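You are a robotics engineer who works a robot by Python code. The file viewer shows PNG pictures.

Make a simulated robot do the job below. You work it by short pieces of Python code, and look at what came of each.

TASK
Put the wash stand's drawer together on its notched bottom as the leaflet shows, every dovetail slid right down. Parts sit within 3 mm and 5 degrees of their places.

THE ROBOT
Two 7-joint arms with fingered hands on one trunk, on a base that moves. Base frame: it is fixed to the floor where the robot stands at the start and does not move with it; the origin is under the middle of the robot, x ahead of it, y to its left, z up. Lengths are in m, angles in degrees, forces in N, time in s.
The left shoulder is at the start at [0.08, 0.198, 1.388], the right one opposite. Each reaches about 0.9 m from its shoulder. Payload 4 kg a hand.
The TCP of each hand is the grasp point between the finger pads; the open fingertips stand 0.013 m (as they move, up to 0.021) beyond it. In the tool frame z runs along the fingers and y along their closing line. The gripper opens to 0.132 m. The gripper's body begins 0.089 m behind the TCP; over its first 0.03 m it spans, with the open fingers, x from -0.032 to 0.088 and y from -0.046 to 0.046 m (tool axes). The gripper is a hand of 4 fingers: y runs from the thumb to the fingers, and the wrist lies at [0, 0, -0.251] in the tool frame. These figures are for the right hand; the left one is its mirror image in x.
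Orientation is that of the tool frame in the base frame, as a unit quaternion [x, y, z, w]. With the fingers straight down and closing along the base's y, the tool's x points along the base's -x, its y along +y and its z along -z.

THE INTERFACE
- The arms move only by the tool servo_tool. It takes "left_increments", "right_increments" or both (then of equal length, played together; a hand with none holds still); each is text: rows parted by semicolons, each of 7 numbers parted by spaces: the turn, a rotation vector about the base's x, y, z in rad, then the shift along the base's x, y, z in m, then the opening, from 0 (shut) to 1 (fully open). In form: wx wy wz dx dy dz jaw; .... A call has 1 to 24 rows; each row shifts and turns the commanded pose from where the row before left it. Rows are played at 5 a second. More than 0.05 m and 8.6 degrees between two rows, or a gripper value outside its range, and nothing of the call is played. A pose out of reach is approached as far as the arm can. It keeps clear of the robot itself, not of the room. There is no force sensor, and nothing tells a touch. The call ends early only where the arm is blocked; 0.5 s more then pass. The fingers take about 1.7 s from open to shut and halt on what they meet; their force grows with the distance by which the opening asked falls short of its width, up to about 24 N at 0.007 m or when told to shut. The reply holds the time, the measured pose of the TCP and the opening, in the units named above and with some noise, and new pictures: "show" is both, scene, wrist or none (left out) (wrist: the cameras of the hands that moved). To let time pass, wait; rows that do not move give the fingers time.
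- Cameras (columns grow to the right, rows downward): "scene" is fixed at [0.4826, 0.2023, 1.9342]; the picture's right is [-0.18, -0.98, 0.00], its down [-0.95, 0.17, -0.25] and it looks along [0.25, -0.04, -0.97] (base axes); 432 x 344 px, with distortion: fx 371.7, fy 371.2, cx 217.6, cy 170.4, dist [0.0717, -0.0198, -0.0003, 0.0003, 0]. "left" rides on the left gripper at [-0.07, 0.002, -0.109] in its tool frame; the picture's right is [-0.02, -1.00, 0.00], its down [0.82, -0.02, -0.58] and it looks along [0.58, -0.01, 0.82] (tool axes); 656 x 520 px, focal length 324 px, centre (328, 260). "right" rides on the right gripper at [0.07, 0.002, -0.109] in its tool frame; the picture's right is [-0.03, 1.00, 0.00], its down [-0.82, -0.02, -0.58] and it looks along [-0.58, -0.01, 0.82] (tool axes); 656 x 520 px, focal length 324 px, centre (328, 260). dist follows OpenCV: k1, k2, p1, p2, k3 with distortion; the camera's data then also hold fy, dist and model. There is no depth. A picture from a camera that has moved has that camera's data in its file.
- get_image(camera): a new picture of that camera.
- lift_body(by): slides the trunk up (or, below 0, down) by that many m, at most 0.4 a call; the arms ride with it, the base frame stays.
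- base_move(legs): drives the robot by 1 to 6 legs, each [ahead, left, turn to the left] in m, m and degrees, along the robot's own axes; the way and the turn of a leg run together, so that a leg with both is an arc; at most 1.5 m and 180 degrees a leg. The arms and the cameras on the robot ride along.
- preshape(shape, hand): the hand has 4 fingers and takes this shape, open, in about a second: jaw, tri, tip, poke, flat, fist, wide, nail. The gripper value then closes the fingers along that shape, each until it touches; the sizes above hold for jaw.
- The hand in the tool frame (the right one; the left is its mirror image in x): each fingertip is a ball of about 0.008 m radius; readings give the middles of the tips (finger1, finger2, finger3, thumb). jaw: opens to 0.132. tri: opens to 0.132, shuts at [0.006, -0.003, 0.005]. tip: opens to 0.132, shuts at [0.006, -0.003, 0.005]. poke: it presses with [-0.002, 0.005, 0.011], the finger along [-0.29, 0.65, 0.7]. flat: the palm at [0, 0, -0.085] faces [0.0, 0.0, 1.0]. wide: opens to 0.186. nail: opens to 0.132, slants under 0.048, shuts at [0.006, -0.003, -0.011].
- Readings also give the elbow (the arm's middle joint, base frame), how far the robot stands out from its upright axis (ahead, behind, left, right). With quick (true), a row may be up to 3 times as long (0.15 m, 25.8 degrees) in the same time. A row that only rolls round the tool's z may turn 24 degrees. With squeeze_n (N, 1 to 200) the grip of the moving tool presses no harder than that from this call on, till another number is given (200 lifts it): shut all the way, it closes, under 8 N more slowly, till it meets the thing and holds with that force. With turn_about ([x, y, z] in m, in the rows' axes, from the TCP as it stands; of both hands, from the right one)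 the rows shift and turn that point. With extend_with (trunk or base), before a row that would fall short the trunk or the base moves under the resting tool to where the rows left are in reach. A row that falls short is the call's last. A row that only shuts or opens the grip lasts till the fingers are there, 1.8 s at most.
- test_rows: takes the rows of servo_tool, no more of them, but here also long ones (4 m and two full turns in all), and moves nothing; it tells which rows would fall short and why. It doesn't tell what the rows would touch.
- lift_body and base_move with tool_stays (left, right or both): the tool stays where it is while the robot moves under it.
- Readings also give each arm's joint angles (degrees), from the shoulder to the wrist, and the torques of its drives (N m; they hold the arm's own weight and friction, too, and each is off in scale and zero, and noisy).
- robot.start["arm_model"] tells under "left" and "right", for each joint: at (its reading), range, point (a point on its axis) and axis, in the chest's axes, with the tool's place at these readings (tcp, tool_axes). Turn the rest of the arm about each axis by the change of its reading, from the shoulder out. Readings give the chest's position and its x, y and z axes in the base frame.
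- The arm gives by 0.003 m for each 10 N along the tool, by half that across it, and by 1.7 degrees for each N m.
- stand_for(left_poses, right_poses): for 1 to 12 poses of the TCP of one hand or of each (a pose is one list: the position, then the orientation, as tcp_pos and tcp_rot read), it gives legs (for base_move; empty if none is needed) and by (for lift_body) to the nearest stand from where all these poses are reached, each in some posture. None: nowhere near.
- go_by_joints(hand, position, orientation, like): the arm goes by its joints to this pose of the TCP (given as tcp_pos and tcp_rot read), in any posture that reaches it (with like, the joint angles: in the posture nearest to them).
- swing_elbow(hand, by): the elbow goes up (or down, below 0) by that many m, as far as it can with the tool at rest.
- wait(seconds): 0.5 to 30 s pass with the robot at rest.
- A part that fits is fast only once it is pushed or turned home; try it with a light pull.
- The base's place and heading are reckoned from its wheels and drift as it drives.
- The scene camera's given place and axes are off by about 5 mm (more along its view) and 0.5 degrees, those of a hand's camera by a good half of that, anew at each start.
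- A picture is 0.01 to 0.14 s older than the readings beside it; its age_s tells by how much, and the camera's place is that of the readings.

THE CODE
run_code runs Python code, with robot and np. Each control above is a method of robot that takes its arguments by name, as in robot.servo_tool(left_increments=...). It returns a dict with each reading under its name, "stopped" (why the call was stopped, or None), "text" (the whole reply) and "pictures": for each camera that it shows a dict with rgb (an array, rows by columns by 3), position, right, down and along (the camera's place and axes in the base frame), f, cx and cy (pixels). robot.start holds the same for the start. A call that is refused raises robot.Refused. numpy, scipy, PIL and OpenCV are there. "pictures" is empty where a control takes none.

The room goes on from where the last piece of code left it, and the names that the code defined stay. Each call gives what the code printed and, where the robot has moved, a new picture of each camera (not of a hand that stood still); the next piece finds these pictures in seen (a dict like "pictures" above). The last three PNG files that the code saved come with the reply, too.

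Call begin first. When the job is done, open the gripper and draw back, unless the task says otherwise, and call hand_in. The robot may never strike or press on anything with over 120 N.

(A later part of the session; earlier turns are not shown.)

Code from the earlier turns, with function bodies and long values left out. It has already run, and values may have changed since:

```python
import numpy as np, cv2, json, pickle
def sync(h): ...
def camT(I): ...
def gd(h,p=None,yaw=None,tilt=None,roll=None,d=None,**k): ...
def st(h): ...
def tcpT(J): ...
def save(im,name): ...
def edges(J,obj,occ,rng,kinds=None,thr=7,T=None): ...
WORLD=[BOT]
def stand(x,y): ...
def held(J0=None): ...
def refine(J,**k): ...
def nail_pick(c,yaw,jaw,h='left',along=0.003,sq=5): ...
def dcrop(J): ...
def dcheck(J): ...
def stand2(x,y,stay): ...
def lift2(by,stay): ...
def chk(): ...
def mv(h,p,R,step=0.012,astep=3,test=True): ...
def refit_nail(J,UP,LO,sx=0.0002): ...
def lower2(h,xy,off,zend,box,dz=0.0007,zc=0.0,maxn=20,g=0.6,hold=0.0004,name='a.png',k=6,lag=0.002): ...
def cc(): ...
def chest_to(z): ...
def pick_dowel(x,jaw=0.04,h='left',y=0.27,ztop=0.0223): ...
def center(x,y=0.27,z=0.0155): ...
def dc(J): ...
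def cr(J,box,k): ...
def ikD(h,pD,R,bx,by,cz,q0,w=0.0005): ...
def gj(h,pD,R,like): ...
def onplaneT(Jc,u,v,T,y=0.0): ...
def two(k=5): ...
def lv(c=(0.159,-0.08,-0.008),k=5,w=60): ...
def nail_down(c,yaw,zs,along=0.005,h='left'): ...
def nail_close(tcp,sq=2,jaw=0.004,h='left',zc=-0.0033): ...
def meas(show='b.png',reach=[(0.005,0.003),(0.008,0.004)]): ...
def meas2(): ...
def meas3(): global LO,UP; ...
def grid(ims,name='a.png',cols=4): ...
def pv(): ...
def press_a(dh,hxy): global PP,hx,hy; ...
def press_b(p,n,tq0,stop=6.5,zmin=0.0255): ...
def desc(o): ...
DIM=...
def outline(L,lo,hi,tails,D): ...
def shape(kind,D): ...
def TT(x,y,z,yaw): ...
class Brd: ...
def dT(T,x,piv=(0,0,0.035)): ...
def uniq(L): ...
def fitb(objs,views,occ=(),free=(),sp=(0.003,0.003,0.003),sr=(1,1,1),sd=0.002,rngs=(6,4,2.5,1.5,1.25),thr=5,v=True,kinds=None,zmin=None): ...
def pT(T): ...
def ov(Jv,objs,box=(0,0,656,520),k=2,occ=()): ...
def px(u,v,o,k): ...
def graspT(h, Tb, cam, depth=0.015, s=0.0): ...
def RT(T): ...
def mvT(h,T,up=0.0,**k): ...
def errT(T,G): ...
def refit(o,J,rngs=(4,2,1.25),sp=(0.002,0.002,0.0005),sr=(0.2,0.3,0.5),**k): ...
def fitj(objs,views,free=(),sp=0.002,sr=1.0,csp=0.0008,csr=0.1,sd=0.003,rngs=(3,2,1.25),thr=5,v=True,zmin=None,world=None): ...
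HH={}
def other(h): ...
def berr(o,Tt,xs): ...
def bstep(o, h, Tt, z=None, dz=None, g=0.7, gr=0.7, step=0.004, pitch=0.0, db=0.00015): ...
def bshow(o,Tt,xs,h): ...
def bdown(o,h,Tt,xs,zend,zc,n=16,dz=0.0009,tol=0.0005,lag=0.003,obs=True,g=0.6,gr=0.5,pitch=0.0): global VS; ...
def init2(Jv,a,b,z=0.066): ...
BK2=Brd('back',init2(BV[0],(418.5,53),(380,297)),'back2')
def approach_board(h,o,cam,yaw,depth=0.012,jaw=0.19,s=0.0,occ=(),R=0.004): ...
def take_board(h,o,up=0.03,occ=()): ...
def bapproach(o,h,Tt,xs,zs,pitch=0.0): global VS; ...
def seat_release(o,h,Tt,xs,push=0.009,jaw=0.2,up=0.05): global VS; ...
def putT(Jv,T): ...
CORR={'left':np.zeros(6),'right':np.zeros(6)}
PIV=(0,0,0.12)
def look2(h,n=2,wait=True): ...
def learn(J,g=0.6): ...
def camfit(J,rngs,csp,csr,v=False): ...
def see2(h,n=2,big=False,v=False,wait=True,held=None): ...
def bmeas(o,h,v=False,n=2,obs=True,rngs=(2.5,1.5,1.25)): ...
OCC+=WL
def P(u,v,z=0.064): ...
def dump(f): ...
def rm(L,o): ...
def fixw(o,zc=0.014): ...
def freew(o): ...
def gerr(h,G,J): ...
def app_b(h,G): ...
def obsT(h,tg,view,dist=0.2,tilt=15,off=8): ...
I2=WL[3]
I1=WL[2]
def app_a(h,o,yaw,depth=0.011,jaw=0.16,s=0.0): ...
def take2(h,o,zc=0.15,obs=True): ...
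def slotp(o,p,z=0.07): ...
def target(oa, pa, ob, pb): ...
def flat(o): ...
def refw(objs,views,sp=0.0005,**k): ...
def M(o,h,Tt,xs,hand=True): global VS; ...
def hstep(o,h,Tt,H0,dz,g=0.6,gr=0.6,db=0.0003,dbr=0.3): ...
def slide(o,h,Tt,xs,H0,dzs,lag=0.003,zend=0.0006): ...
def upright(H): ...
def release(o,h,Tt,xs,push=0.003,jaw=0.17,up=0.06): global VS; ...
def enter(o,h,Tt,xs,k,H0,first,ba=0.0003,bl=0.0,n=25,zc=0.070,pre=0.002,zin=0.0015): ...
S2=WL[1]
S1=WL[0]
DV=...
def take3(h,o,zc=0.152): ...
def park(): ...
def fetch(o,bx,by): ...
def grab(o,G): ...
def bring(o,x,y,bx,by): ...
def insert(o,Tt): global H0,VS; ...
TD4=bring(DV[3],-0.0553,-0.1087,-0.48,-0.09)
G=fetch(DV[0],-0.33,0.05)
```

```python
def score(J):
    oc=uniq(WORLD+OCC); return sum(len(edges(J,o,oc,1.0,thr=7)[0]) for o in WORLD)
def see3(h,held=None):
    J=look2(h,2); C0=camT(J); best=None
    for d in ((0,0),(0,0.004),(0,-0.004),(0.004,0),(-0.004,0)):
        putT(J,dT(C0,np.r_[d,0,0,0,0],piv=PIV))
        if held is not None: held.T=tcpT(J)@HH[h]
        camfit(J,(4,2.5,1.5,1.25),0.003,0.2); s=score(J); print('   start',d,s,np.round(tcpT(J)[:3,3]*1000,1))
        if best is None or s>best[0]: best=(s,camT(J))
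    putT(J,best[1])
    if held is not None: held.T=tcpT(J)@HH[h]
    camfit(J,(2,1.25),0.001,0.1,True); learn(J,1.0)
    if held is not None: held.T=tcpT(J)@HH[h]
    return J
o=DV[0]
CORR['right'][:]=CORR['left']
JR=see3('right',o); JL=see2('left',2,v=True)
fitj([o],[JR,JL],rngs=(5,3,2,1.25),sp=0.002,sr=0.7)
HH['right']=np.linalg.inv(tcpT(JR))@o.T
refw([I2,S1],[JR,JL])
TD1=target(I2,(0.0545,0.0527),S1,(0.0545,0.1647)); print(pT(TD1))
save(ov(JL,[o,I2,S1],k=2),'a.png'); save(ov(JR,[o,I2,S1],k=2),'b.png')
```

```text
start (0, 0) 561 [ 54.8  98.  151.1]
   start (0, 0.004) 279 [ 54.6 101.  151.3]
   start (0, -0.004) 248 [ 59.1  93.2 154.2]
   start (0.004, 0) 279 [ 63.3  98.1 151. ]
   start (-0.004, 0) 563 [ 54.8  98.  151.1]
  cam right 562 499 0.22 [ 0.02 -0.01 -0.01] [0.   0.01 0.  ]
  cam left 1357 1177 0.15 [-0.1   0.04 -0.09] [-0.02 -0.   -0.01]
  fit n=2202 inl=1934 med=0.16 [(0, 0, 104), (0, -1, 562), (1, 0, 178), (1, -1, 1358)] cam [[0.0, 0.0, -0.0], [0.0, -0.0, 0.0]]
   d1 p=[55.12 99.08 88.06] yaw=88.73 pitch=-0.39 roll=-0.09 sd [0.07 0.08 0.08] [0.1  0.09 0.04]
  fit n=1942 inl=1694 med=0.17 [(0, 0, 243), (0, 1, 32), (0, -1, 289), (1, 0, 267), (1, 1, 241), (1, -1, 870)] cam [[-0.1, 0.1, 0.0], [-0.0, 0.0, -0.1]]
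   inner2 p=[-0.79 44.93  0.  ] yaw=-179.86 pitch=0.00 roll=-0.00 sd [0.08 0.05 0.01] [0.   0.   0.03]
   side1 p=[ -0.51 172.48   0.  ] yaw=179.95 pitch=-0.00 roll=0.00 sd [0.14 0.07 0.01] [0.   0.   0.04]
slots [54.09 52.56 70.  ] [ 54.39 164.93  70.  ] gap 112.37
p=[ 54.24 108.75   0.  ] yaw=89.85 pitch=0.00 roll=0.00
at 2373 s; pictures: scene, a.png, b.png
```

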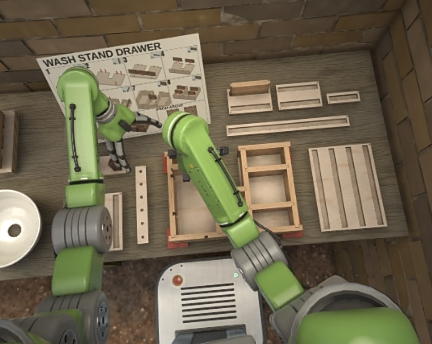

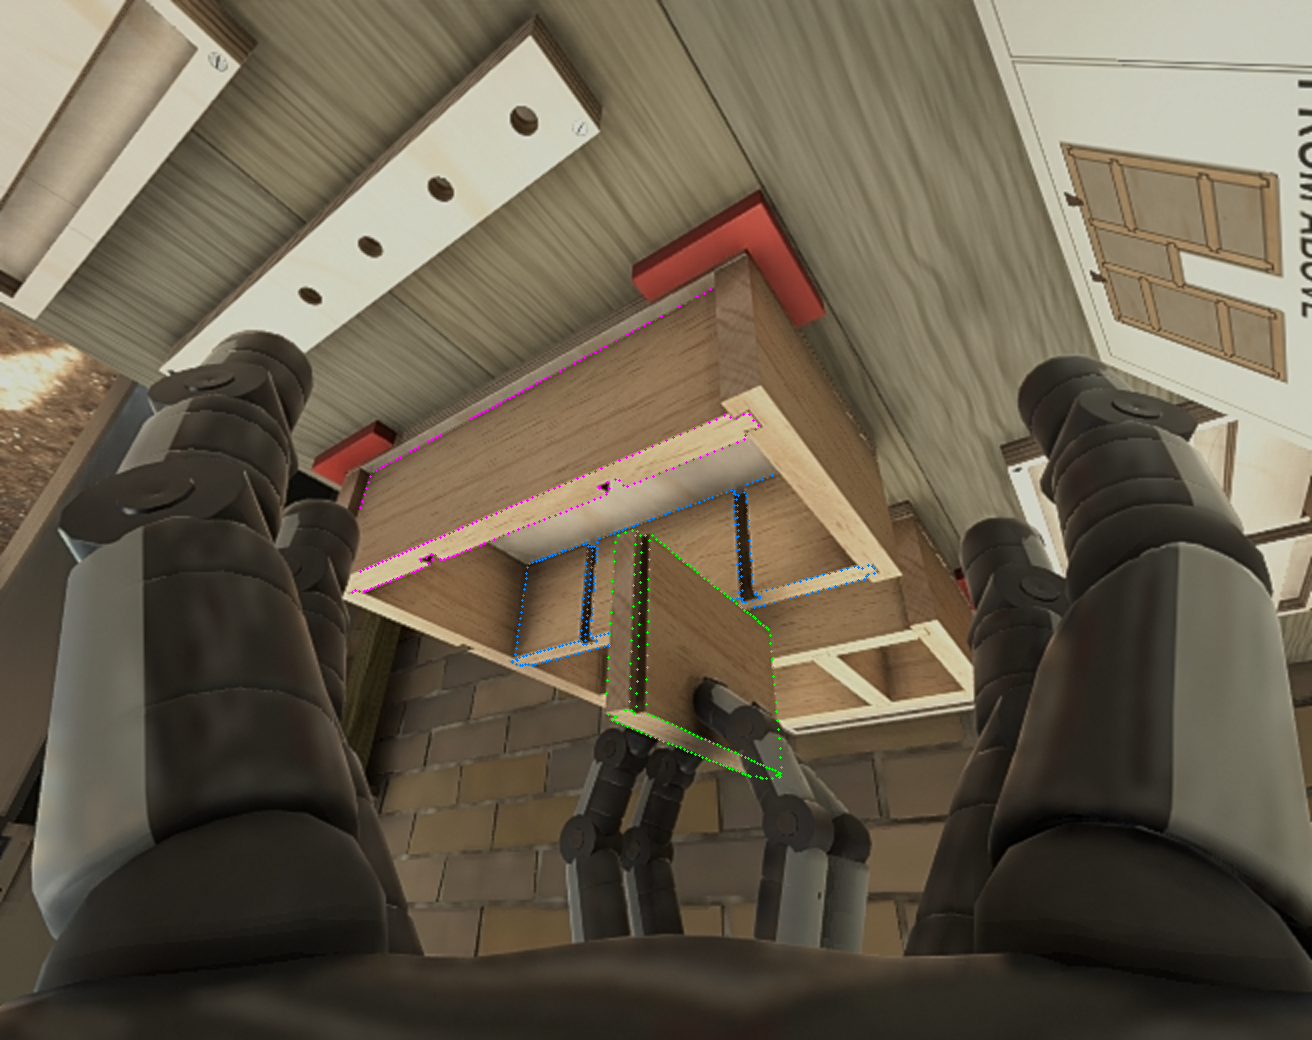

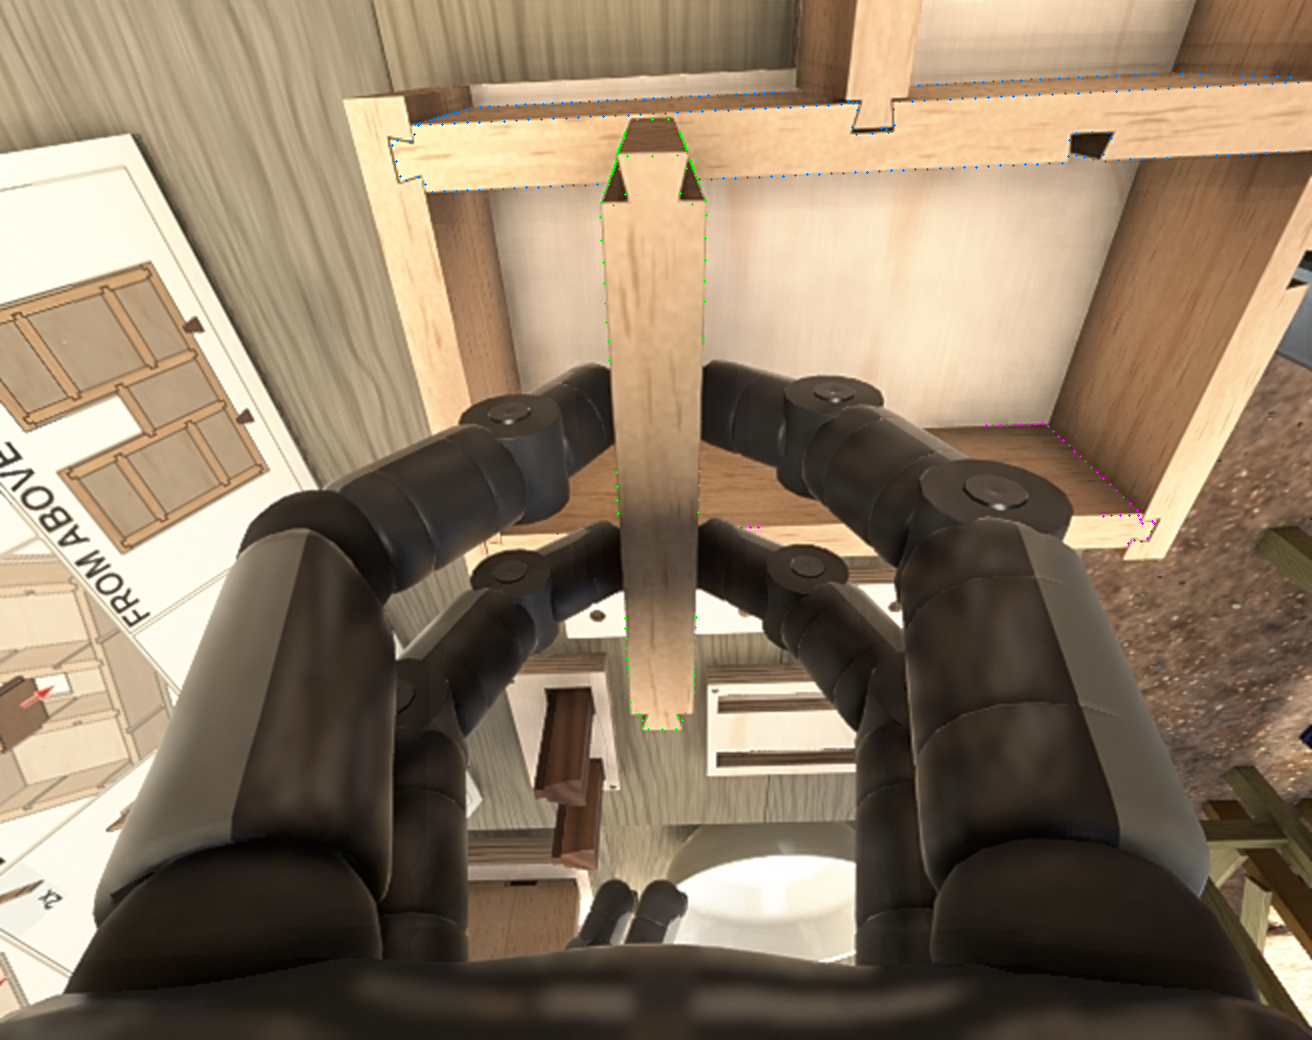

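```python
L0=DIM['Ld']
fitj([o],[JR,JL],rngs=(3,2,1.25),sp=0.002,sr=0.7,free=('Ld',))
grid([ov(JL,[o],box=(285,250,405,400),k=7),ov(JR,[o],box=(285,45,370,125),k=10)],'a.png',2)
DIM['Ld']=L0; o.build()
```

```text
fit n=2199 inl=1937 med=0.16 [(0, 0, 102), (0, -1, 561), (1, 0, 179), (1, -1, 1357)] cam [[0.1, -0.0, -0.0], [-0.0, 0.0, 0.0]]
   d1 p=[55.16 99.17 88.04] yaw=88.73 pitch=-0.37 roll=-0.13 sd [0.07 0.08 0.08] [0.1  0.1  0.04]
   {'Ld': (111.17, 0.17)}
Traceback (most recent call last):
  File "code270", line 3, in <module>
    grid([ov(JL,[o],box=(285,250,405,400),k=7),ov(JR,[o],box=(285,45,370,125),k=10)],'a.png',2)
    ~~~~^^^^^^^^^^^^^^^^^^^^^^^^^^^^^^^^^^^^^^^^^^^^^^^^^^^^^^^^^^^^^^^^^^^^^^^^^^^^^^^^^^^^^^^
  File "code149", line 4, in grid
    save(np.vstack([np.hstack(ims[i:i+cols]) for i in range(0,len(ims),cols)]),name)
                    ~~~~~~~~~^^^^^^^^^^^^^^^
ValueError: all the input array dimensions except for the concatenation axis must match exactly, but along dimension 0, the array at index 0 has size 1050 and the array at index 1 has size 800
at 2373 s; pictures: none, as the robot has not moved
```

```python
DIM['Ld']=0.1111; o.build()
print(insert(DV[0],TD1))
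```

```text
[[-0.19, -9.55, 87.64], [2.05, -9.58, 88.41]] roll -0.11 [11.  15.5  6. ]
   [[0.53, -0.42, 83.57], [0.61, -0.47, 87.01]] roll -0.07 [11.4 16.   6. ]
   [[0.27, 0.05, 75.66], [0.39, 0.0, 78.99]] roll -0.12 [11.  15.4  5.8]
   [[0.12, -0.4, 73.67], [0.33, -0.46, 77.1]] roll -0.05 [11.2 15.6  5.7]
   [[0.06, 0.23, 72.71], [0.53, 0.17, 76.27]] roll 0.03 [11.  15.6  5.8] hand lean(x,y) [ 0.14 -1.65]
   [[0.1, -0.23, 71.77], [0.56, -0.29, 75.37]] roll 0.05 [11.4 15.5  5.6] hand lean(x,y) [ 0.15 -1.67]
   [[0.2, 0.33, 69.92], [0.61, 0.28, 73.46]] roll 0.03 [11.4 15.4  5.4] hand lean(x,y) [ 0.15 -1.66]
   [[-0.54, -0.15, 69.99], [-0.18, -0.21, 73.45]] roll -0.14 [11.  15.4  5.8] hand lean(x,y) [ 0.11 -1.66]
   [[0.2, -0.55, 68.92], [0.72, -0.61, 72.66]] roll 0.03 [10.9 15.3  6.1] hand lean(x,y) [ 0.14 -1.67]
   [[0.14, -0.02, 68.04], [0.74, -0.08, 71.69]] roll 0.10 [11.2 15.7  5.9] hand lean(x,y) [ 0.13 -1.67]
  end 0 in
   [[-0.05, 0.43, 67.29], [-0.59, 0.38, 70.68]] roll -0.05 [11.2 15.4  6. ] hand lean(x,y) [ 0.19 -1.61]
   [[-0.08, 0.02, 66.31], [-0.6, -0.03, 69.82]] roll 0.09 [10.8 15.5  5.6] hand lean(x,y) [ 0.24 -1.63]
   [[-0.12, -0.16, 65.48], [0.15, -0.22, 69.03]] roll -0.15 [10.4 14.8  5.4] hand lean(x,y) [ 0.24 -1.58]
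   [[-0.09, -0.18, 64.69], [0.02, -0.23, 68.07]] roll 0.03 [10.8 15.4  5.9] hand lean(x,y) [ 0.27 -1.59]
  end 1 in
   [[-0.13, -0.21, 64.07], [-0.01, -0.23, 65.92]] roll 0.15 [10.8 14.9  5.8] hand lean(x,y) [ 0.41 -0.77]
   [[0.13, 0.2, 61.24], [0.12, 0.19, 62.35]] roll 0.15 [11.2 15.4  6. ] hand lean(x,y) [ 0.11 -0.05]
   [[0.06, 0.41, 57.38], [0.15, 0.41, 58.08]] roll 0.08 [11.5 15.3  6.1] hand lean(x,y) [0.1  0.08]
   [[0.05, 0.42, 52.48], [0.17, 0.42, 53.24]] roll -0.04 [11.2 15.2  5.7] hand lean(x,y) [0.08 0.03]
   [[-0.04, 0.09, 47.67], [0.07, 0.08, 49.07]] roll -0.06 [10.9 15.2  6. ] hand lean(x,y) [ 0.03 -0.23]
   [[0.05, 0.38, 41.38], [0.15, 0.37, 42.58]] roll -0.07 [11.1 15.1  6. ] hand lean(x,y) [ 0.06 -0.07]
   [[0.07, 0.34, 35.01], [-0.06, 0.33, 36.96]] roll 0.34 [11.6 15.1  5.8] hand lean(x,y) [ 0.08 -0.25]
   [[-0.21, 0.29, 28.48], [-0.13, 0.28, 30.01]] roll 0.25 [11.1 15.6  6.5] hand lean(x,y) [ 0.04 -0.11]
   [[-0.12, 0.3, 22.73], [0.05, 0.3, 24.01]] roll -0.01 [11.4 14.8  6. ] hand lean(x,y) [-0.02 -0.06]
   [[-0.33, 0.27, 16.82], [-0.03, 0.26, 18.31]] roll 0.05 [10.6 14.4  5.9] hand lean(x,y) [-0.06 -0.09]
   [[-0.08, 0.53, 11.21], [-0.0, 0.51, 13.07]] roll 0.19 [12.2 16.2  5.9] hand lean(x,y) [ 0.05 -0.09]
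   [[-0.21, 0.44, 7.51], [0.2, 0.42, 9.14]] roll -0.02 [11.2 14.8  6. ] hand lean(x,y) [-0.02 -0.1 ]
   [[-0.14, 0.16, 2.74], [0.15, 0.16, 3.65]] roll -0.13 [11.8 15.   6.2] hand lean(x,y) [-0.07 -0.03]
   [[-0.14, -0.26, 0.02], [0.02, -0.27, 0.99]] roll 0.01 [10.5 14.1  5.9] hand lean(x,y) [-0.04 -0.08]
   [[0.01, -0.24, -0.09], [-0.13, -0.24, -0.01]] roll 0.11 [ 8.9 11.3  4.3] hand lean(x,y) [-0.13  0.  ]
  fit n=2294 inl=1913 med=0.20 [(0, 0, 91), (0, -1, 583), (1, 0, 102), (1, -1, 1518)] cam [[0.1, -0.0, -0.0], [0.0, -0.0, -0.0]]
   d1 p=[ 54.11 108.46  -0.16] yaw=89.86 pitch=-0.08 roll=0.05 sd [0.11 0.14 0.14] [0.16 0.17 0.08]
[[-0.12, -0.28, -0.24], [-0.14, -0.28, -0.07]]
True
at 2408 s; pictures: scene, right, a.png
```

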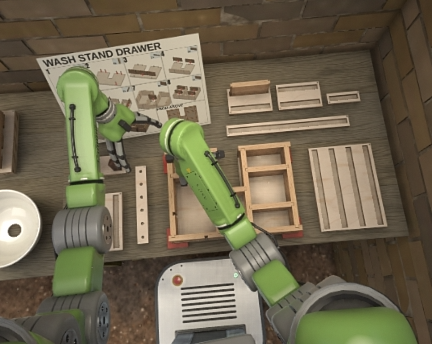

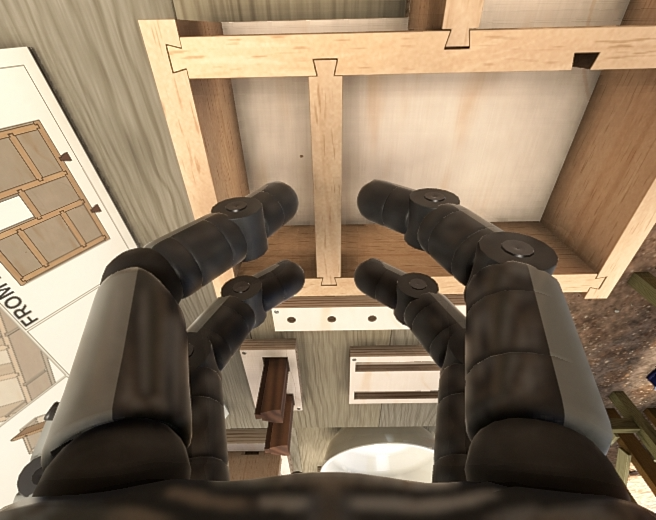

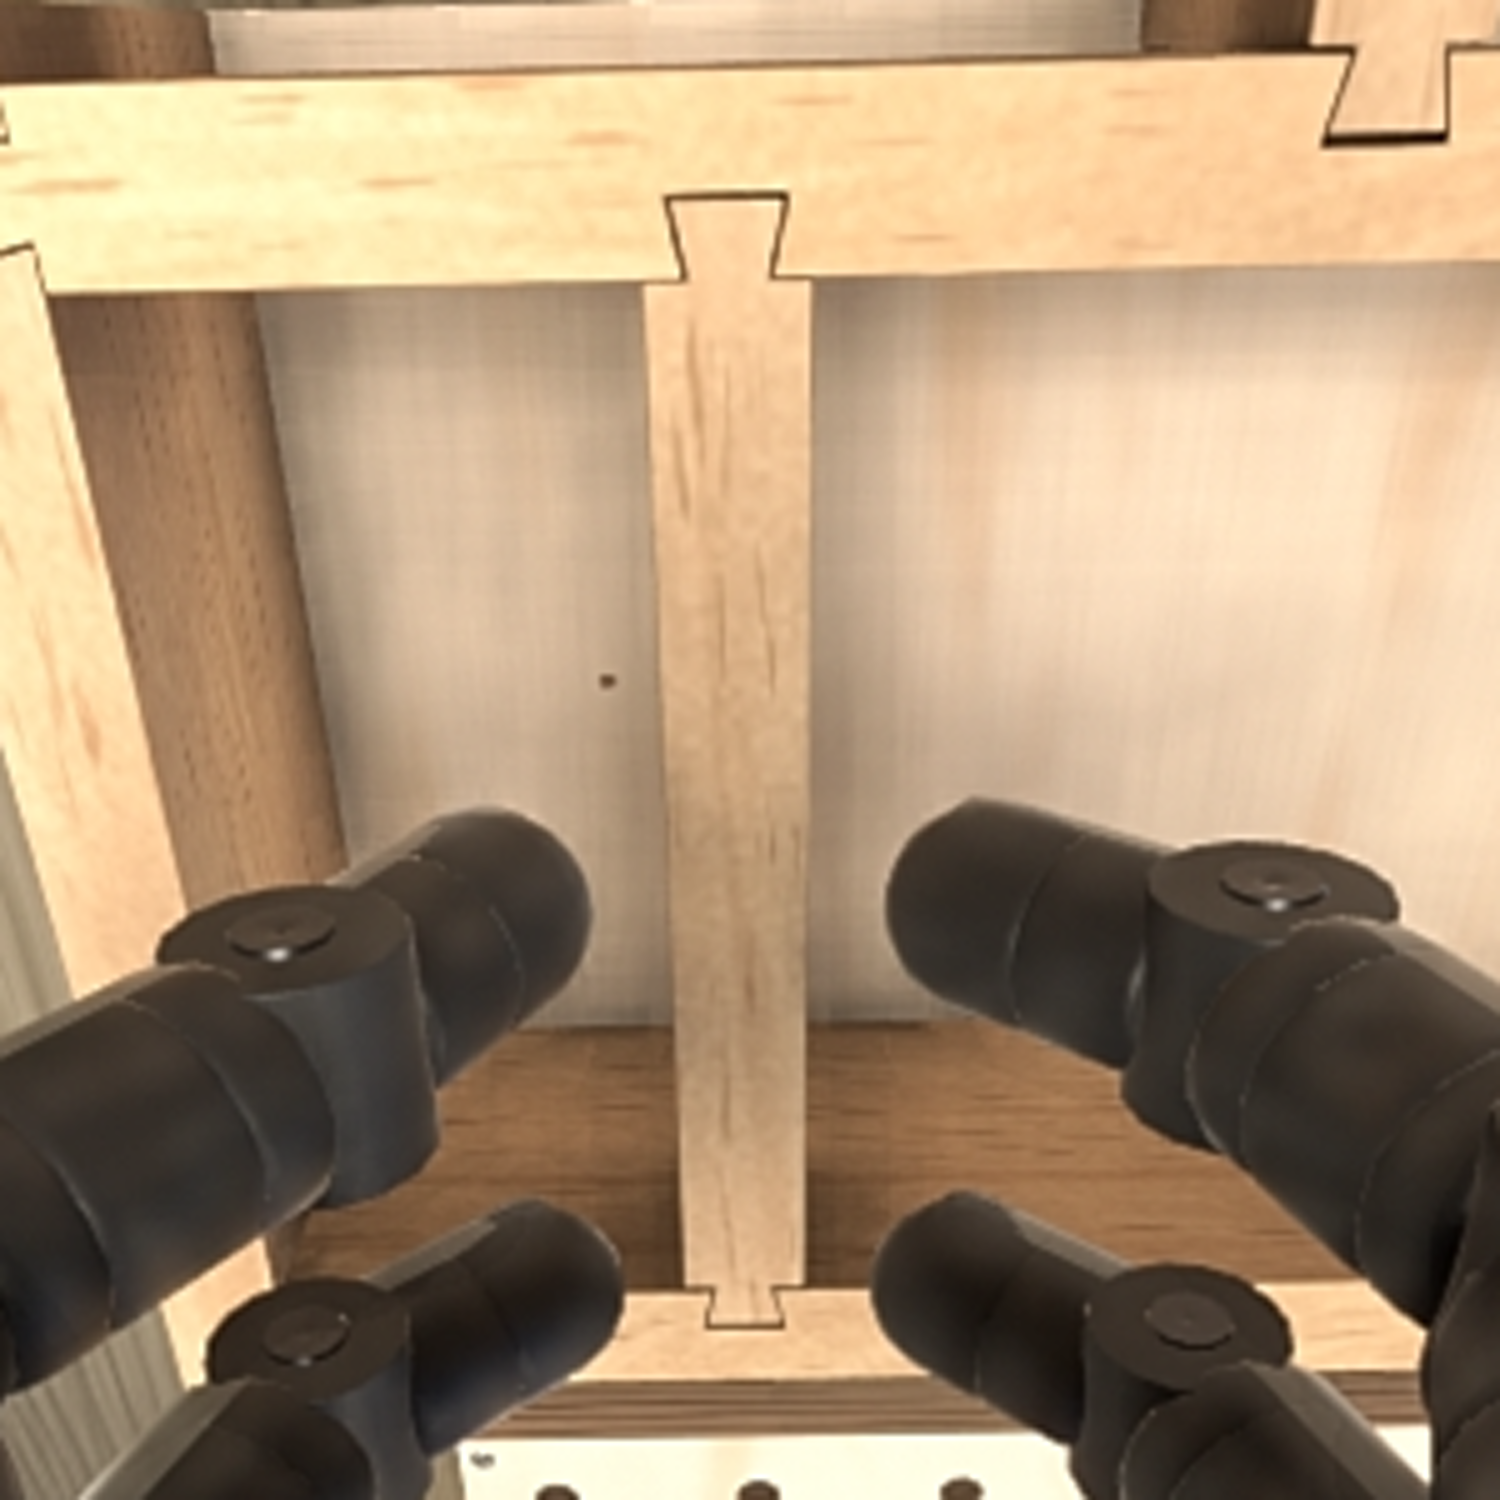

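```python
def fetch(o,bx,by):
    sync('right'); gd('right',d=(0,0,0.025))
    park(); stand(bx,by); sync('left'); sync('right')
    JL=see2('left',2,big=True,v=True); CORR['right'][:]=CORR['left']
    gd('right',(0.2,o.T[1,3]+0.02,0.15),yaw=90,tilt=0,roll=0,step=0.025,jaw=0.16)
    JR=see3('right')
    G,J=app_a('right',o,90,depth=0.011,jaw=0.18)
    save(ov(J,[o,BK2],k=2),'a.png'); return G
G=fetch(DV[1],-0.29,0.05)
```

```text
base at [-0.2906  0.0568] [0.4027, 0.2146, -4.8] None
  cam left 1766 1546 0.17 [-0.01  0.01  0.02] [ 0. -0.  0.]
   start (0, 0) 186 [199.5 -78.8 150.7]
   start (0, 0.004) 76 [199.4 -72.9 151.7]
   start (0, -0.004) 160 [198.  -80.5 153. ]
   start (0.004, 0) 159 [201.8 -78.8 150.9]
   start (-0.004, 0) 591 [193.1 -78.7 151.8]
  cam right 591 499 0.27 [0.03 0.02 0.  ] [-0.01  0.01  0.  ]
  cam right 215 132 0.44 [-0.03 -1.32 -0.13] [-0.1   0.06 -0.16]
  cam right 164 134 0.27 [ 0.35 -1.59  0.09] [ 0.06 -0.16 -0.15]
  grasp err [  0.9   1.  -41.4] [-0.19  0.31  0.24]
right t=2421.6 D=[335.3 -77.8 100.1] ang=[90.8 -0.3  0.2] err=[ 5.  11.3  2.4] w=23.6 q=[-5.7, 31.2, 16.9, 50.8, 138.3, 121.9, -36.1] el=[ 0.03 -0.12  0.34]
at 2422 s; pictures: scene, right, left, a.png
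```

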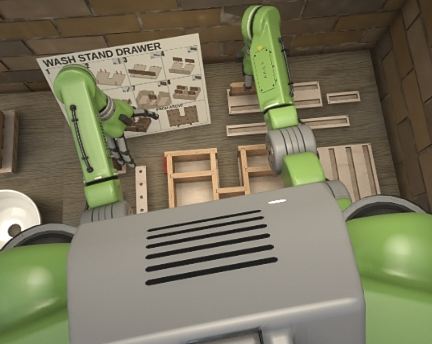

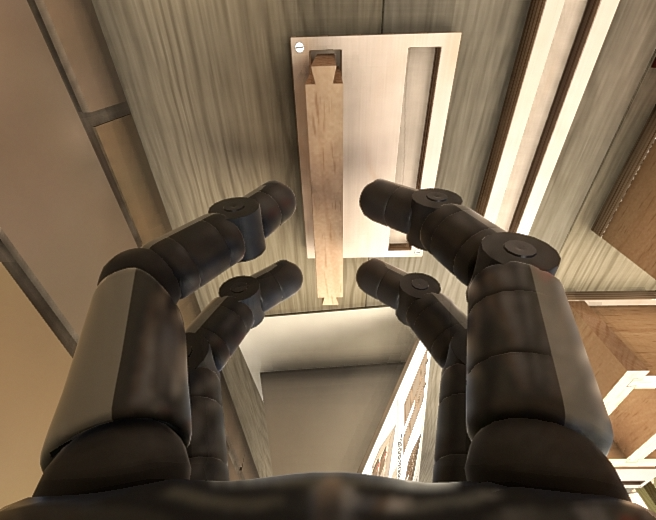

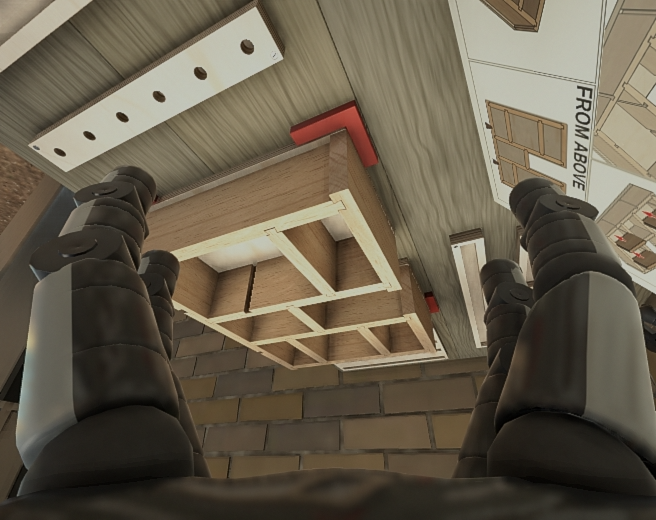

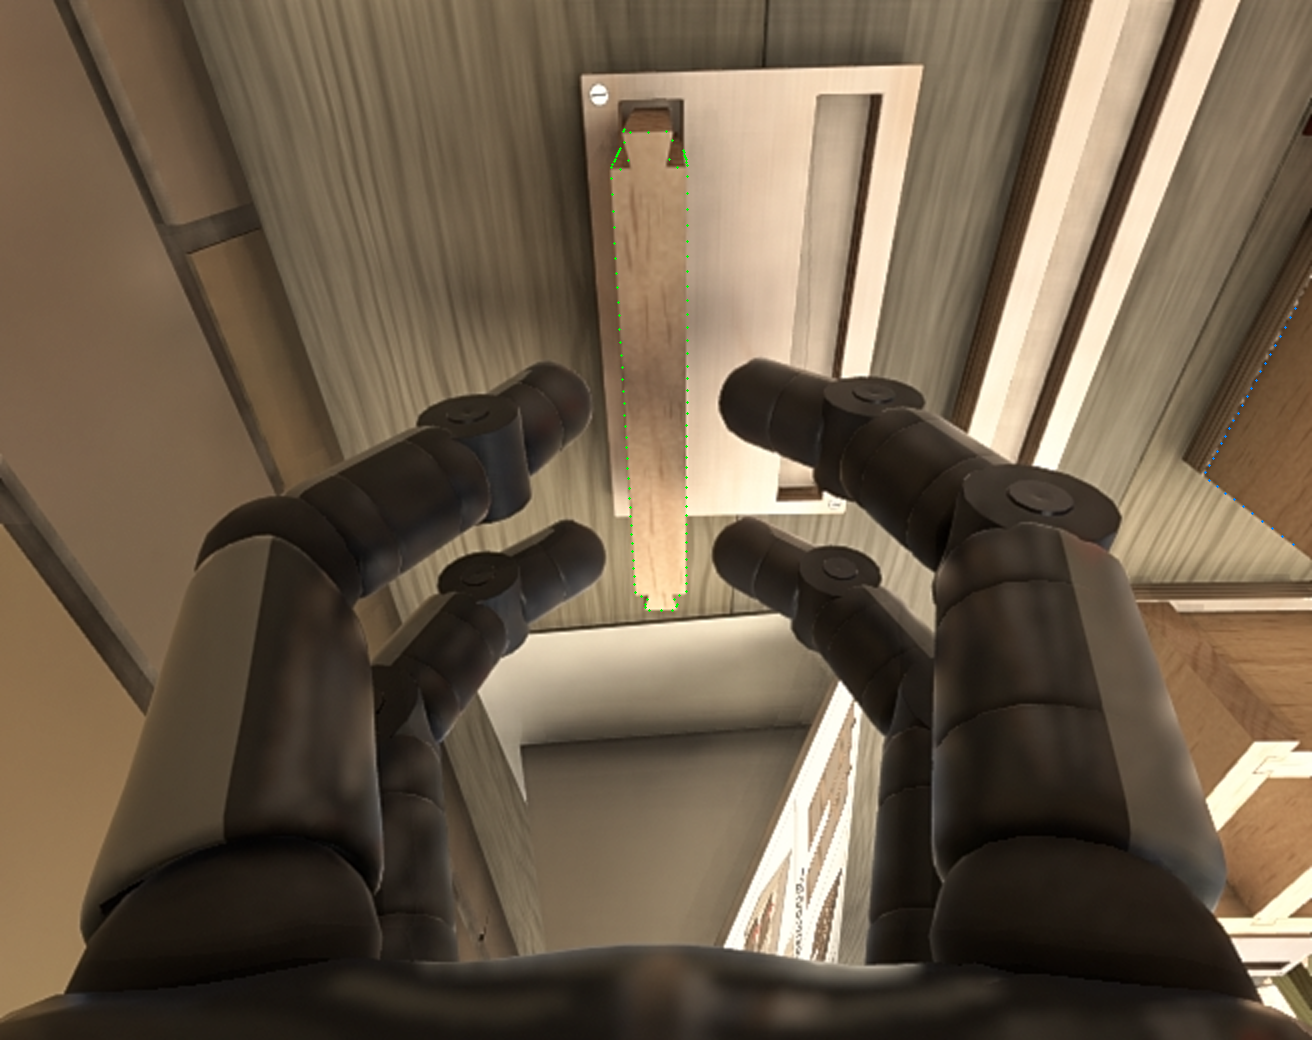

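```python
grab(DV[1],G)
def bring(o,x,y,bx,by):
    park(); stand(bx,by); sync('left'); sync('right')
    gd('right',(x,y+0.008,0.153),yaw=90,tilt=0,roll=0,step=0.02); st('right')
    gd('left',(x+0.075,y+0.158,0.15),yaw=-305,tilt=22,step=0.02); st('left')
    JL=see2('left',2,big=True,v=True); CORR['right'][:]=CORR['left']
    JR=see3('right',o)
    fitj([o],[JR,JL],rngs=(5,3,2,1.25),sp=0.002,sr=0.7)
    HH['right']=np.linalg.inv(tcpT(JR))@o.T
    A,B=(S2,I1) if y<0 else (I2,S1)
    refw([A,B],[JR,JL])
    Tt=target(A,(x,y-0.056),B,(x,y+0.056)); print(pT(Tt))
    save(ov(JL,[o,A,B],k=2),'a.png'); save(ov(JR,[o,A,B],k=2),'b.png')
    return Tt
TD2=bring(DV[1],-0.0553,0.1087,-0.48,0.12)
```

```text
cam right 99 86 0.27 [ 0.25 -0.65  0.44] [-0.05 -0.01 -0.11]
  grasp err [  0.9   1.  -41.9] [-0.12  0.25  0.29]
  cam right 99 81 0.25 [ 0.15 -0.79  1.42] [-0.01  0.01 -0.02]
  grasp err [ -0.4   0.8 -24.7] [-0.2  -0.23 -0.22]
  cam right 98 83 0.20 [-0.37  0.8   1.07] [-0.   -0.01 -0.01]
  grasp err [  1.   -0.4 -13.7] [0.48 0.2  0.32]
  cam right 112 98 0.26 [ 0.07 -0.14  0.4 ] [ 0.01  0.01 -0.01]
  grasp err [ 0.5 -0.6 -0.1] [-0.08 -0.05 -0.2 ]
right t=2426.6 D=[335.1 -75.8  55.4] ang=[91.3 -0.2  0.1] err=[ 4.8 13.3 -2.3] w=23.6 q=[-5.9, 34.4, 10.3, 47.9, 143.2, 112.8, -31.4] el=[ 0.03 -0.12  0.33]
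right t=2429.3 D=[335.1 -75.8  55.1] ang=[91.3 -0.2  0.1] err=[ 4.8 13.3 -2.6] w=11.4 q=[-5.9, 34.4, 10.3, 47.9, 143.2, 112.8, -31.4] el=[ 0.03 -0.12  0.33]
  fit n=99 inl=91 med=0.13 [(0, 0, 99)] cam [[-0.0, -0.0, -0.0]]
   d2 p=[331.81 -89.42  89.51] yaw=89.52 pitch=-0.32 roll=-0.43 sd [0.07 0.09 0.4 ] [0.17 0.11 0.04]
[[-0.9999 -0.0134  0.0047  0.0003]
 [-0.0133  0.9999  0.0079 -0.0004]
 [-0.0048  0.0079 -1.      0.0625]
 [ 0.      0.      0.      1.    ]]
right t=2433.1 D=[336.2 -76.2 149.7] ang=[91.3 -0.2  0.1] err=[ 5.6 12.4 -2.3] w=11.4 q=[-5.9, 31.0, 23.4, 53.0, 128.8, 136.4, -45.8] el=[ 0.04 -0.11  0.35]
base at [-0.4861  0.1081] [0.2134, 0.2853, -5.1] None
right t=2441.8 D=[-53.2 118.  151.6] ang=[90.  0. -0.] err=[ 2.1  1.3 -1.4] w=11.4 q=[-29.3, -9.5, 49.5, 74.7, 115.9, 152.7, -34.0] el=[-0.31 -0.03  0.31]
left t=2443.3 D=[ 20.5 267.1 150.1] ang=[-305.1   22.2   -0. ] err=[0.8 0.4 0.1] w=132.0 q=[3.1, 4.3, 54.9, 42.4, 83.3, -153.2, -148.6] el=[-0.23  0.32  0.36]
  cam left 1238 1087 0.15 [-0.03  0.02  0.  ] [-0.01 -0.    0.01]
   start (0, 0) 593 [-54.9 111.6 151.4]
   start (0, 0.004) 158 [-51.6 116.  148.2]
   start (0, -0.004) 203 [-51.3 106.5 148.9]
   start (0.004, 0) 268 [-48.1 111.7 152.3]
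   start (-0.004, 0) 596 [-54.9 111.6 151.4]
  cam right 601 523 0.23 [ 0.02 -0.02  0.01] [0.01 0.01 0.  ]
  fit n=2099 inl=1855 med=0.17 [(0, 0, 104), (0, -1, 601), (1, 0, 177), (1, -1, 1217)] cam [[-0.0, 0.0, -0.0], [0.1, -0.0, -0.0]]
   d2 p=[-55.   111.18  89.97] yaw=88.59 pitch=0.00 roll=0.05 sd [0.07 0.08 0.08] [0.1  0.09 0.04]
  fit n=1825 inl=1614 med=0.17 [(0, 0, 175), (0, 1, 35), (0, -1, 395), (1, 0, 190), (1, 1, 270), (1, -1, 760)] cam [[0.0, -0.0, 0.0], [-0.0, 0.1, -0.1]]
   inner2 p=[-1.03 44.93  0.  ] yaw=-179.91 pitch=0.00 roll=0.00 sd [0.08 0.05 0.01] [0.   0.   0.03]
   side1 p=[ -0.52 172.58   0.  ] yaw=180.00 pitch=0.00 roll=0.00 sd [0.07 0.06 0.01] [0.   0.   0.04]
slots [-55.94  52.35  70.  ] [-55.43 165.09  70.  ] gap 112.74
p=[-55.68 108.72   0.  ] yaw=89.74 pitch=0.00 roll=0.00
at 2444 s; pictures: scene, right, left, a.png, b.png
```

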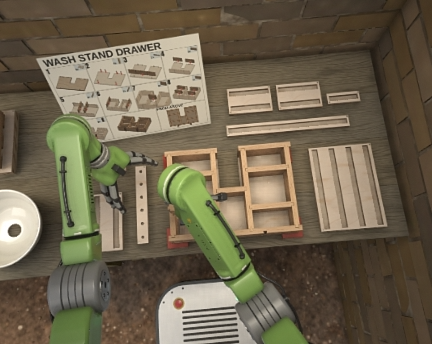

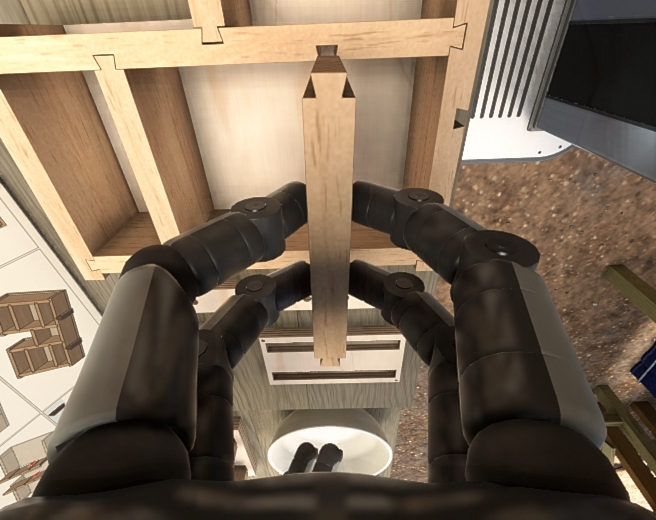

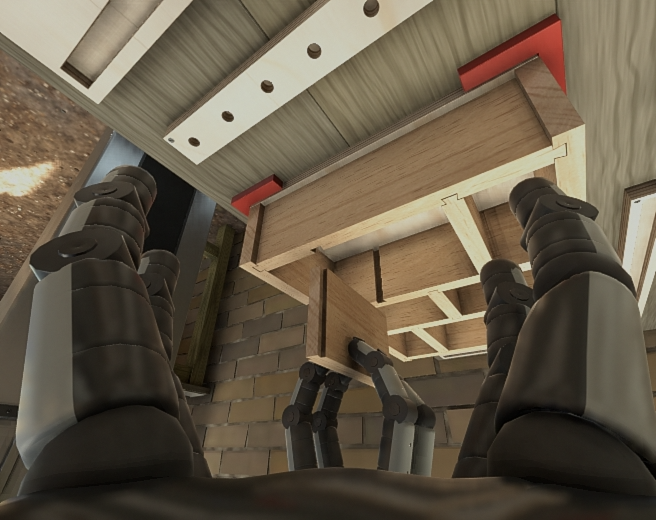

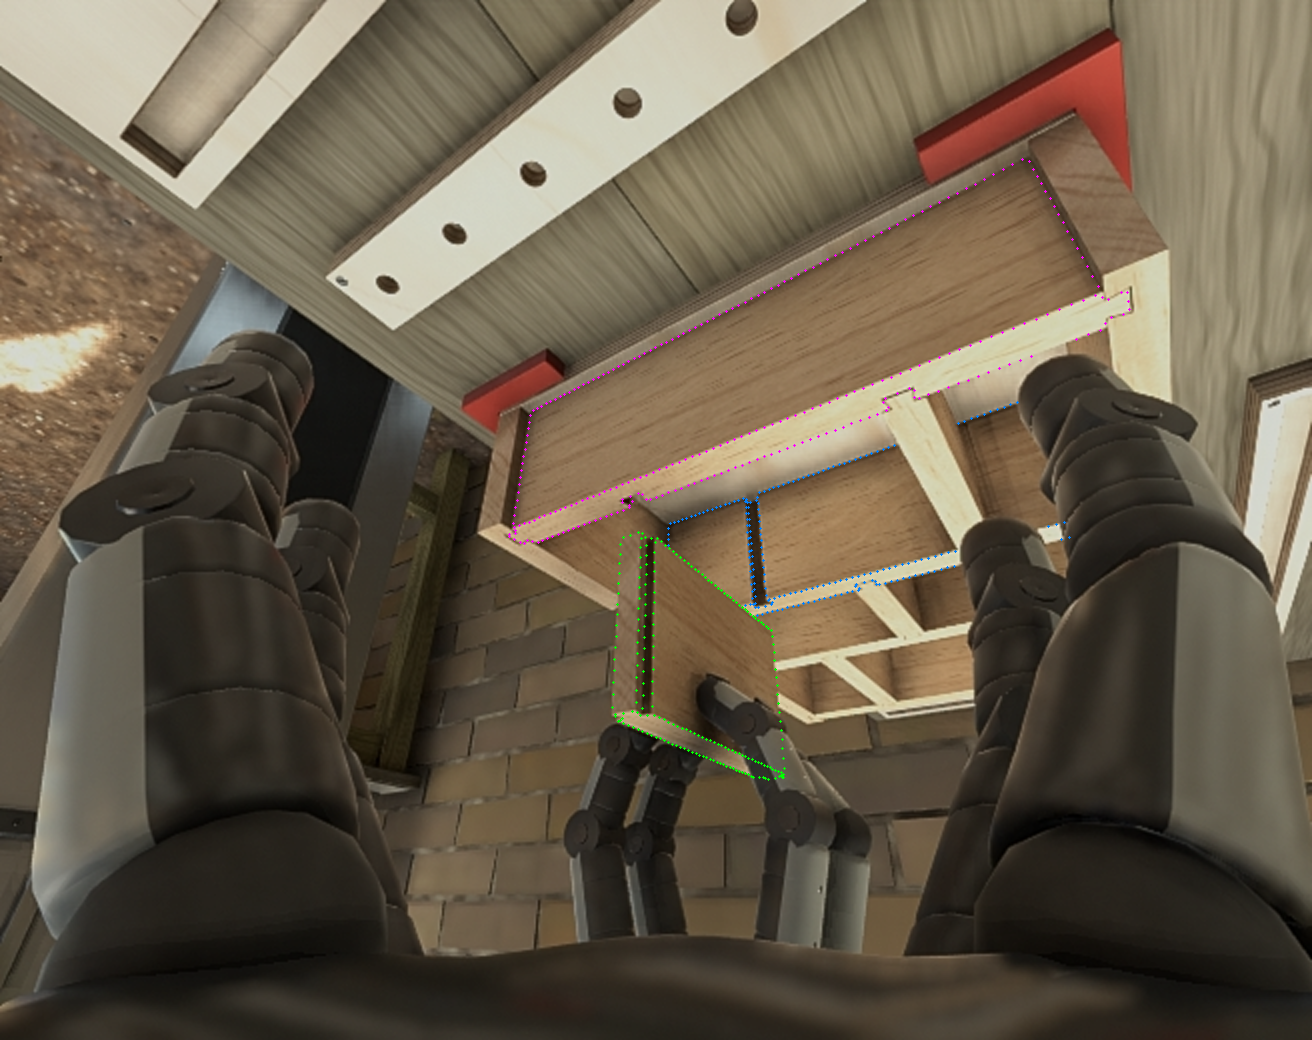

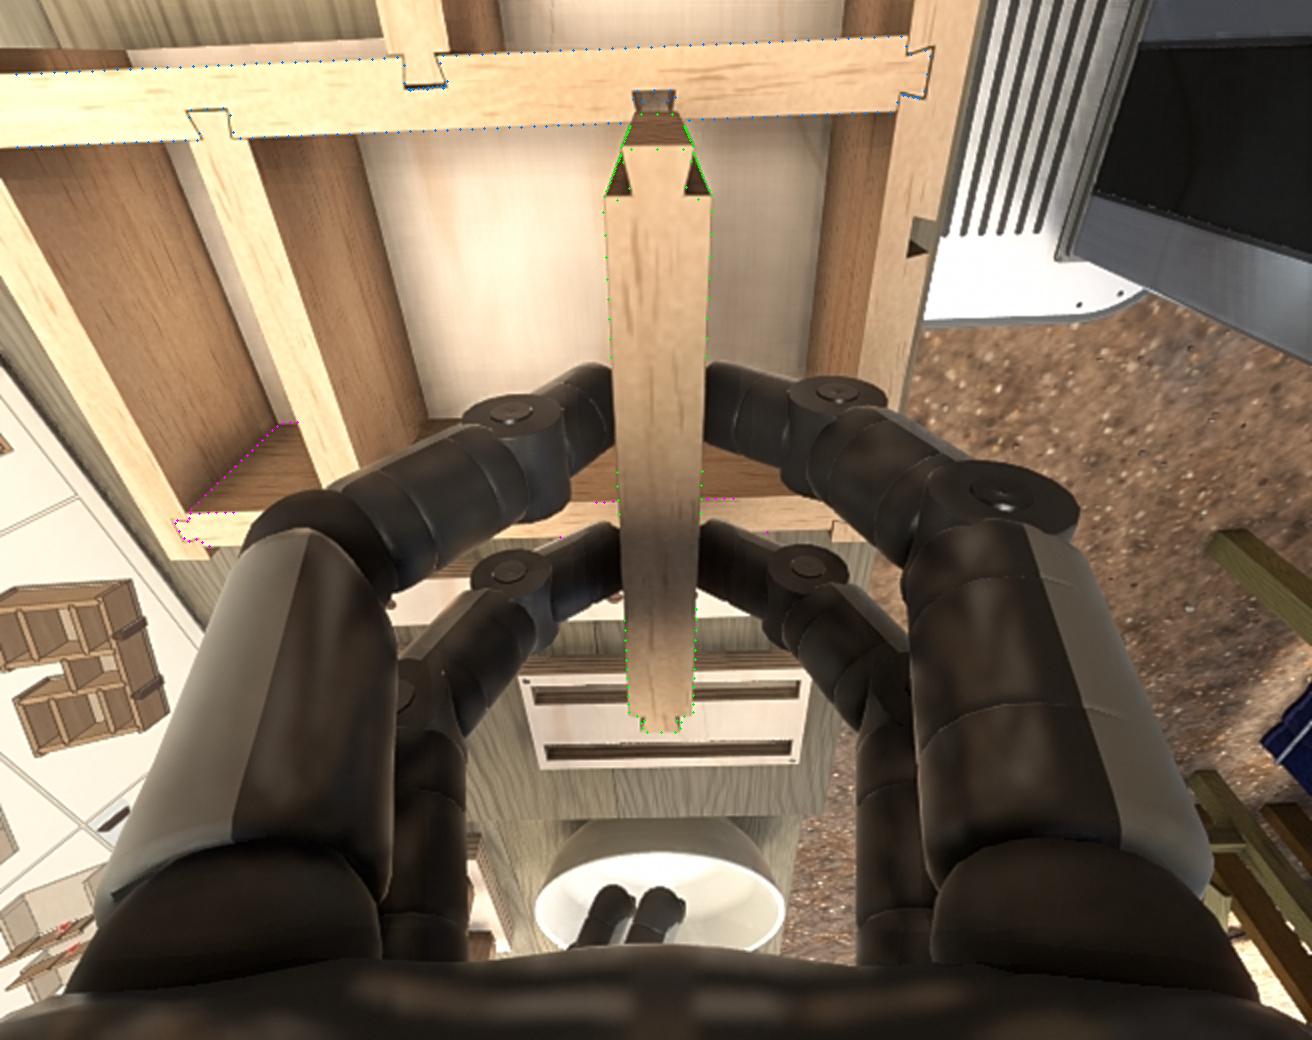

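```python
print(insert(DV[1],TD2))
```

```text
[[-0.72, 2.41, 90.32], [1.51, 2.38, 90.07]] roll 0.19 [10.3 16.   6.2]
   [[0.61, -0.5, 82.71], [0.82, -0.54, 85.54]] roll 0.25 [10.4 15.6  5.4]
   [[0.43, -0.13, 75.84], [0.6, -0.19, 79.62]] roll -0.12 [10.2 15.3  6. ]
   [[0.66, 0.07, 74.13], [0.83, 0.01, 77.92]] roll -0.16 [10.1 15.3  5.8]
   [[-0.25, 0.03, 72.69], [-0.06, -0.03, 76.46]] roll -0.01 [10.2 15.5  6. ] hand lean(x,y) [-0.35 -2.07]
   [[-0.25, 0.64, 71.78], [-0.02, 0.57, 75.68]] roll 0.00 [10.2 15.4  6. ] hand lean(x,y) [-0.37 -2.07]
   [[-0.19, 0.1, 70.98], [0.06, 0.04, 74.74]] roll -0.04 [10.  15.5  5.8] hand lean(x,y) [-0.37 -2.08]
   [[-0.2, -0.34, 70.07], [0.02, -0.4, 73.83]] roll -0.04 [ 9.8 15.1  6. ] hand lean(x,y) [-0.38 -2.07]
   [[0.29, 0.05, 69.48], [0.99, -0.01, 72.95]] roll 0.28 [10.2 15.1  5.6] hand lean(x,y) [-0.33 -2.04]
   [[-0.08, 0.28, 68.49], [0.19, 0.23, 72.07]] roll -0.07 [10.3 15.3  5.8] hand lean(x,y) [-0.38 -2.06]
  end 0 in
   [[-0.09, 0.23, 68.53], [0.19, 0.17, 72.04]] roll -0.09 [10.2 15.5  5.9] hand lean(x,y) [-0.39 -2.07]
   [[-0.14, 0.04, 66.81], [0.23, -0.02, 70.48]] roll 0.07 [10.4 15.   5.8] hand lean(x,y) [-0.37 -2.08]
   [[-0.1, -0.12, 65.93], [0.22, -0.19, 70.01]] roll 0.07 [10.1 15.2  5.5] hand lean(x,y) [-0.42 -2.14]
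   [[-0.08, 0.25, 65.15], [-0.51, 0.19, 68.93]] roll 0.38 [10.3 15.4  5.7] hand lean(x,y) [-0.29 -2.11]
   [[-0.14, 0.36, 64.48], [-0.56, 0.3, 68.25]] roll 0.37 [10.  14.9  5.9] hand lean(x,y) [-0.21 -2.  ]
  end 1 in
   [[-0.19, 0.53, 63.62], [-0.38, 0.52, 65.15]] roll 0.23 [10.5 15.2  6.1] hand lean(x,y) [-0.29 -0.34]
   [[-0.43, -0.22, 60.72], [-0.77, -0.22, 61.45]] roll 0.45 [10.7 15.   5.8] hand lean(x,y) [-0.2  -0.16]
   [[-0.18, 0.17, 57.87], [-0.55, 0.17, 58.37]] roll 0.41 [10.2 15.   6.2] hand lean(x,y) [-0.07 -0.28]
   [[-0.36, -0.16, 52.23], [-0.68, -0.16, 52.48]] roll 0.41 [10.2 15.5  5.8] hand lean(x,y) [-0.06 -0.21]
   [[-0.32, -0.2, 48.11], [-0.64, -0.2, 48.51]] roll 0.38 [ 9.6 14.4  5.8] hand lean(x,y) [-0.1 -0.1]
   [[-0.38, 0.0, 41.12], [-0.5, -0.01, 42.42]] roll 0.08 [ 9.4 14.2  5.7] hand lean(x,y) [-0.2  -0.05]
   [[-0.47, -0.07, 35.16], [-0.56, -0.07, 36.06]] roll 0.16 [ 9.4 14.1  5.5] hand lean(x,y) [-0.13 -0.11]
   [[-0.43, -0.09, 29.69], [-0.52, -0.09, 30.73]] roll 0.18 [ 9.2 14.2  5.5] hand lean(x,y) [-0.14 -0.13]
   [[-0.55, -0.14, 23.36], [-0.65, -0.15, 24.3]] roll 0.29 [ 9.5 13.7  5.4] hand lean(x,y) [-0.09 -0.18]
   [[-0.67, -0.12, 16.84], [-0.69, -0.12, 17.94]] roll 0.52 [10.  13.9  5.5] hand lean(x,y) [ 0.04 -0.24]
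   [[-0.83, -0.15, 12.26], [-0.68, -0.16, 13.33]] roll 0.58 [10.  14.5  5.7] hand lean(x,y) [ 0.07 -0.26]
   [[-0.36, -0.39, 7.45], [-0.12, -0.4, 8.12]] roll 0.21 [ 9.4 13.9  5.4] hand lean(x,y) [ 0.16 -0.21]
   [[-0.17, -0.43, 3.68], [0.06, -0.43, 4.33]] roll 0.27 [ 9.  13.3  5.2] hand lean(x,y) [ 0.34 -0.17]
   [[-0.33, -0.14, 0.24], [0.05, -0.14, 1.25]] roll 0.30 [ 9.2 13.4  5.8] hand lean(x,y) [ 0.3  -0.16]
   [[-0.09, -0.97, 0.47], [-0.02, -0.97, 0.7]] roll 0.28 [ 9.  13.1  5.6] hand lean(x,y) [-0.1 -0.1]
   [[-0.15, -1.0, 0.43], [-0.11, -1.0, 0.85]] roll 0.37 [7.1 9.7 4.1] hand lean(x,y) [-0.24 -0.18]
  fit n=2025 inl=1720 med=0.20 [(0, 0, 88), (0, -1, 615), (1, 0, 115), (1, -1, 1207)] cam [[-0.1, -0.0, -0.1], [-0.0, 0.0, 0.0]]
   d2 p=[-56.07 108.24   0.25] yaw=89.80 pitch=-0.05 roll=0.29 sd [0.11 0.14 0.12] [0.14 0.17 0.07]
[[-0.32, -0.48, 0.19], [-0.45, -0.48, 0.3]]
True
at 2483 s; pictures: scene, right, a.png
```

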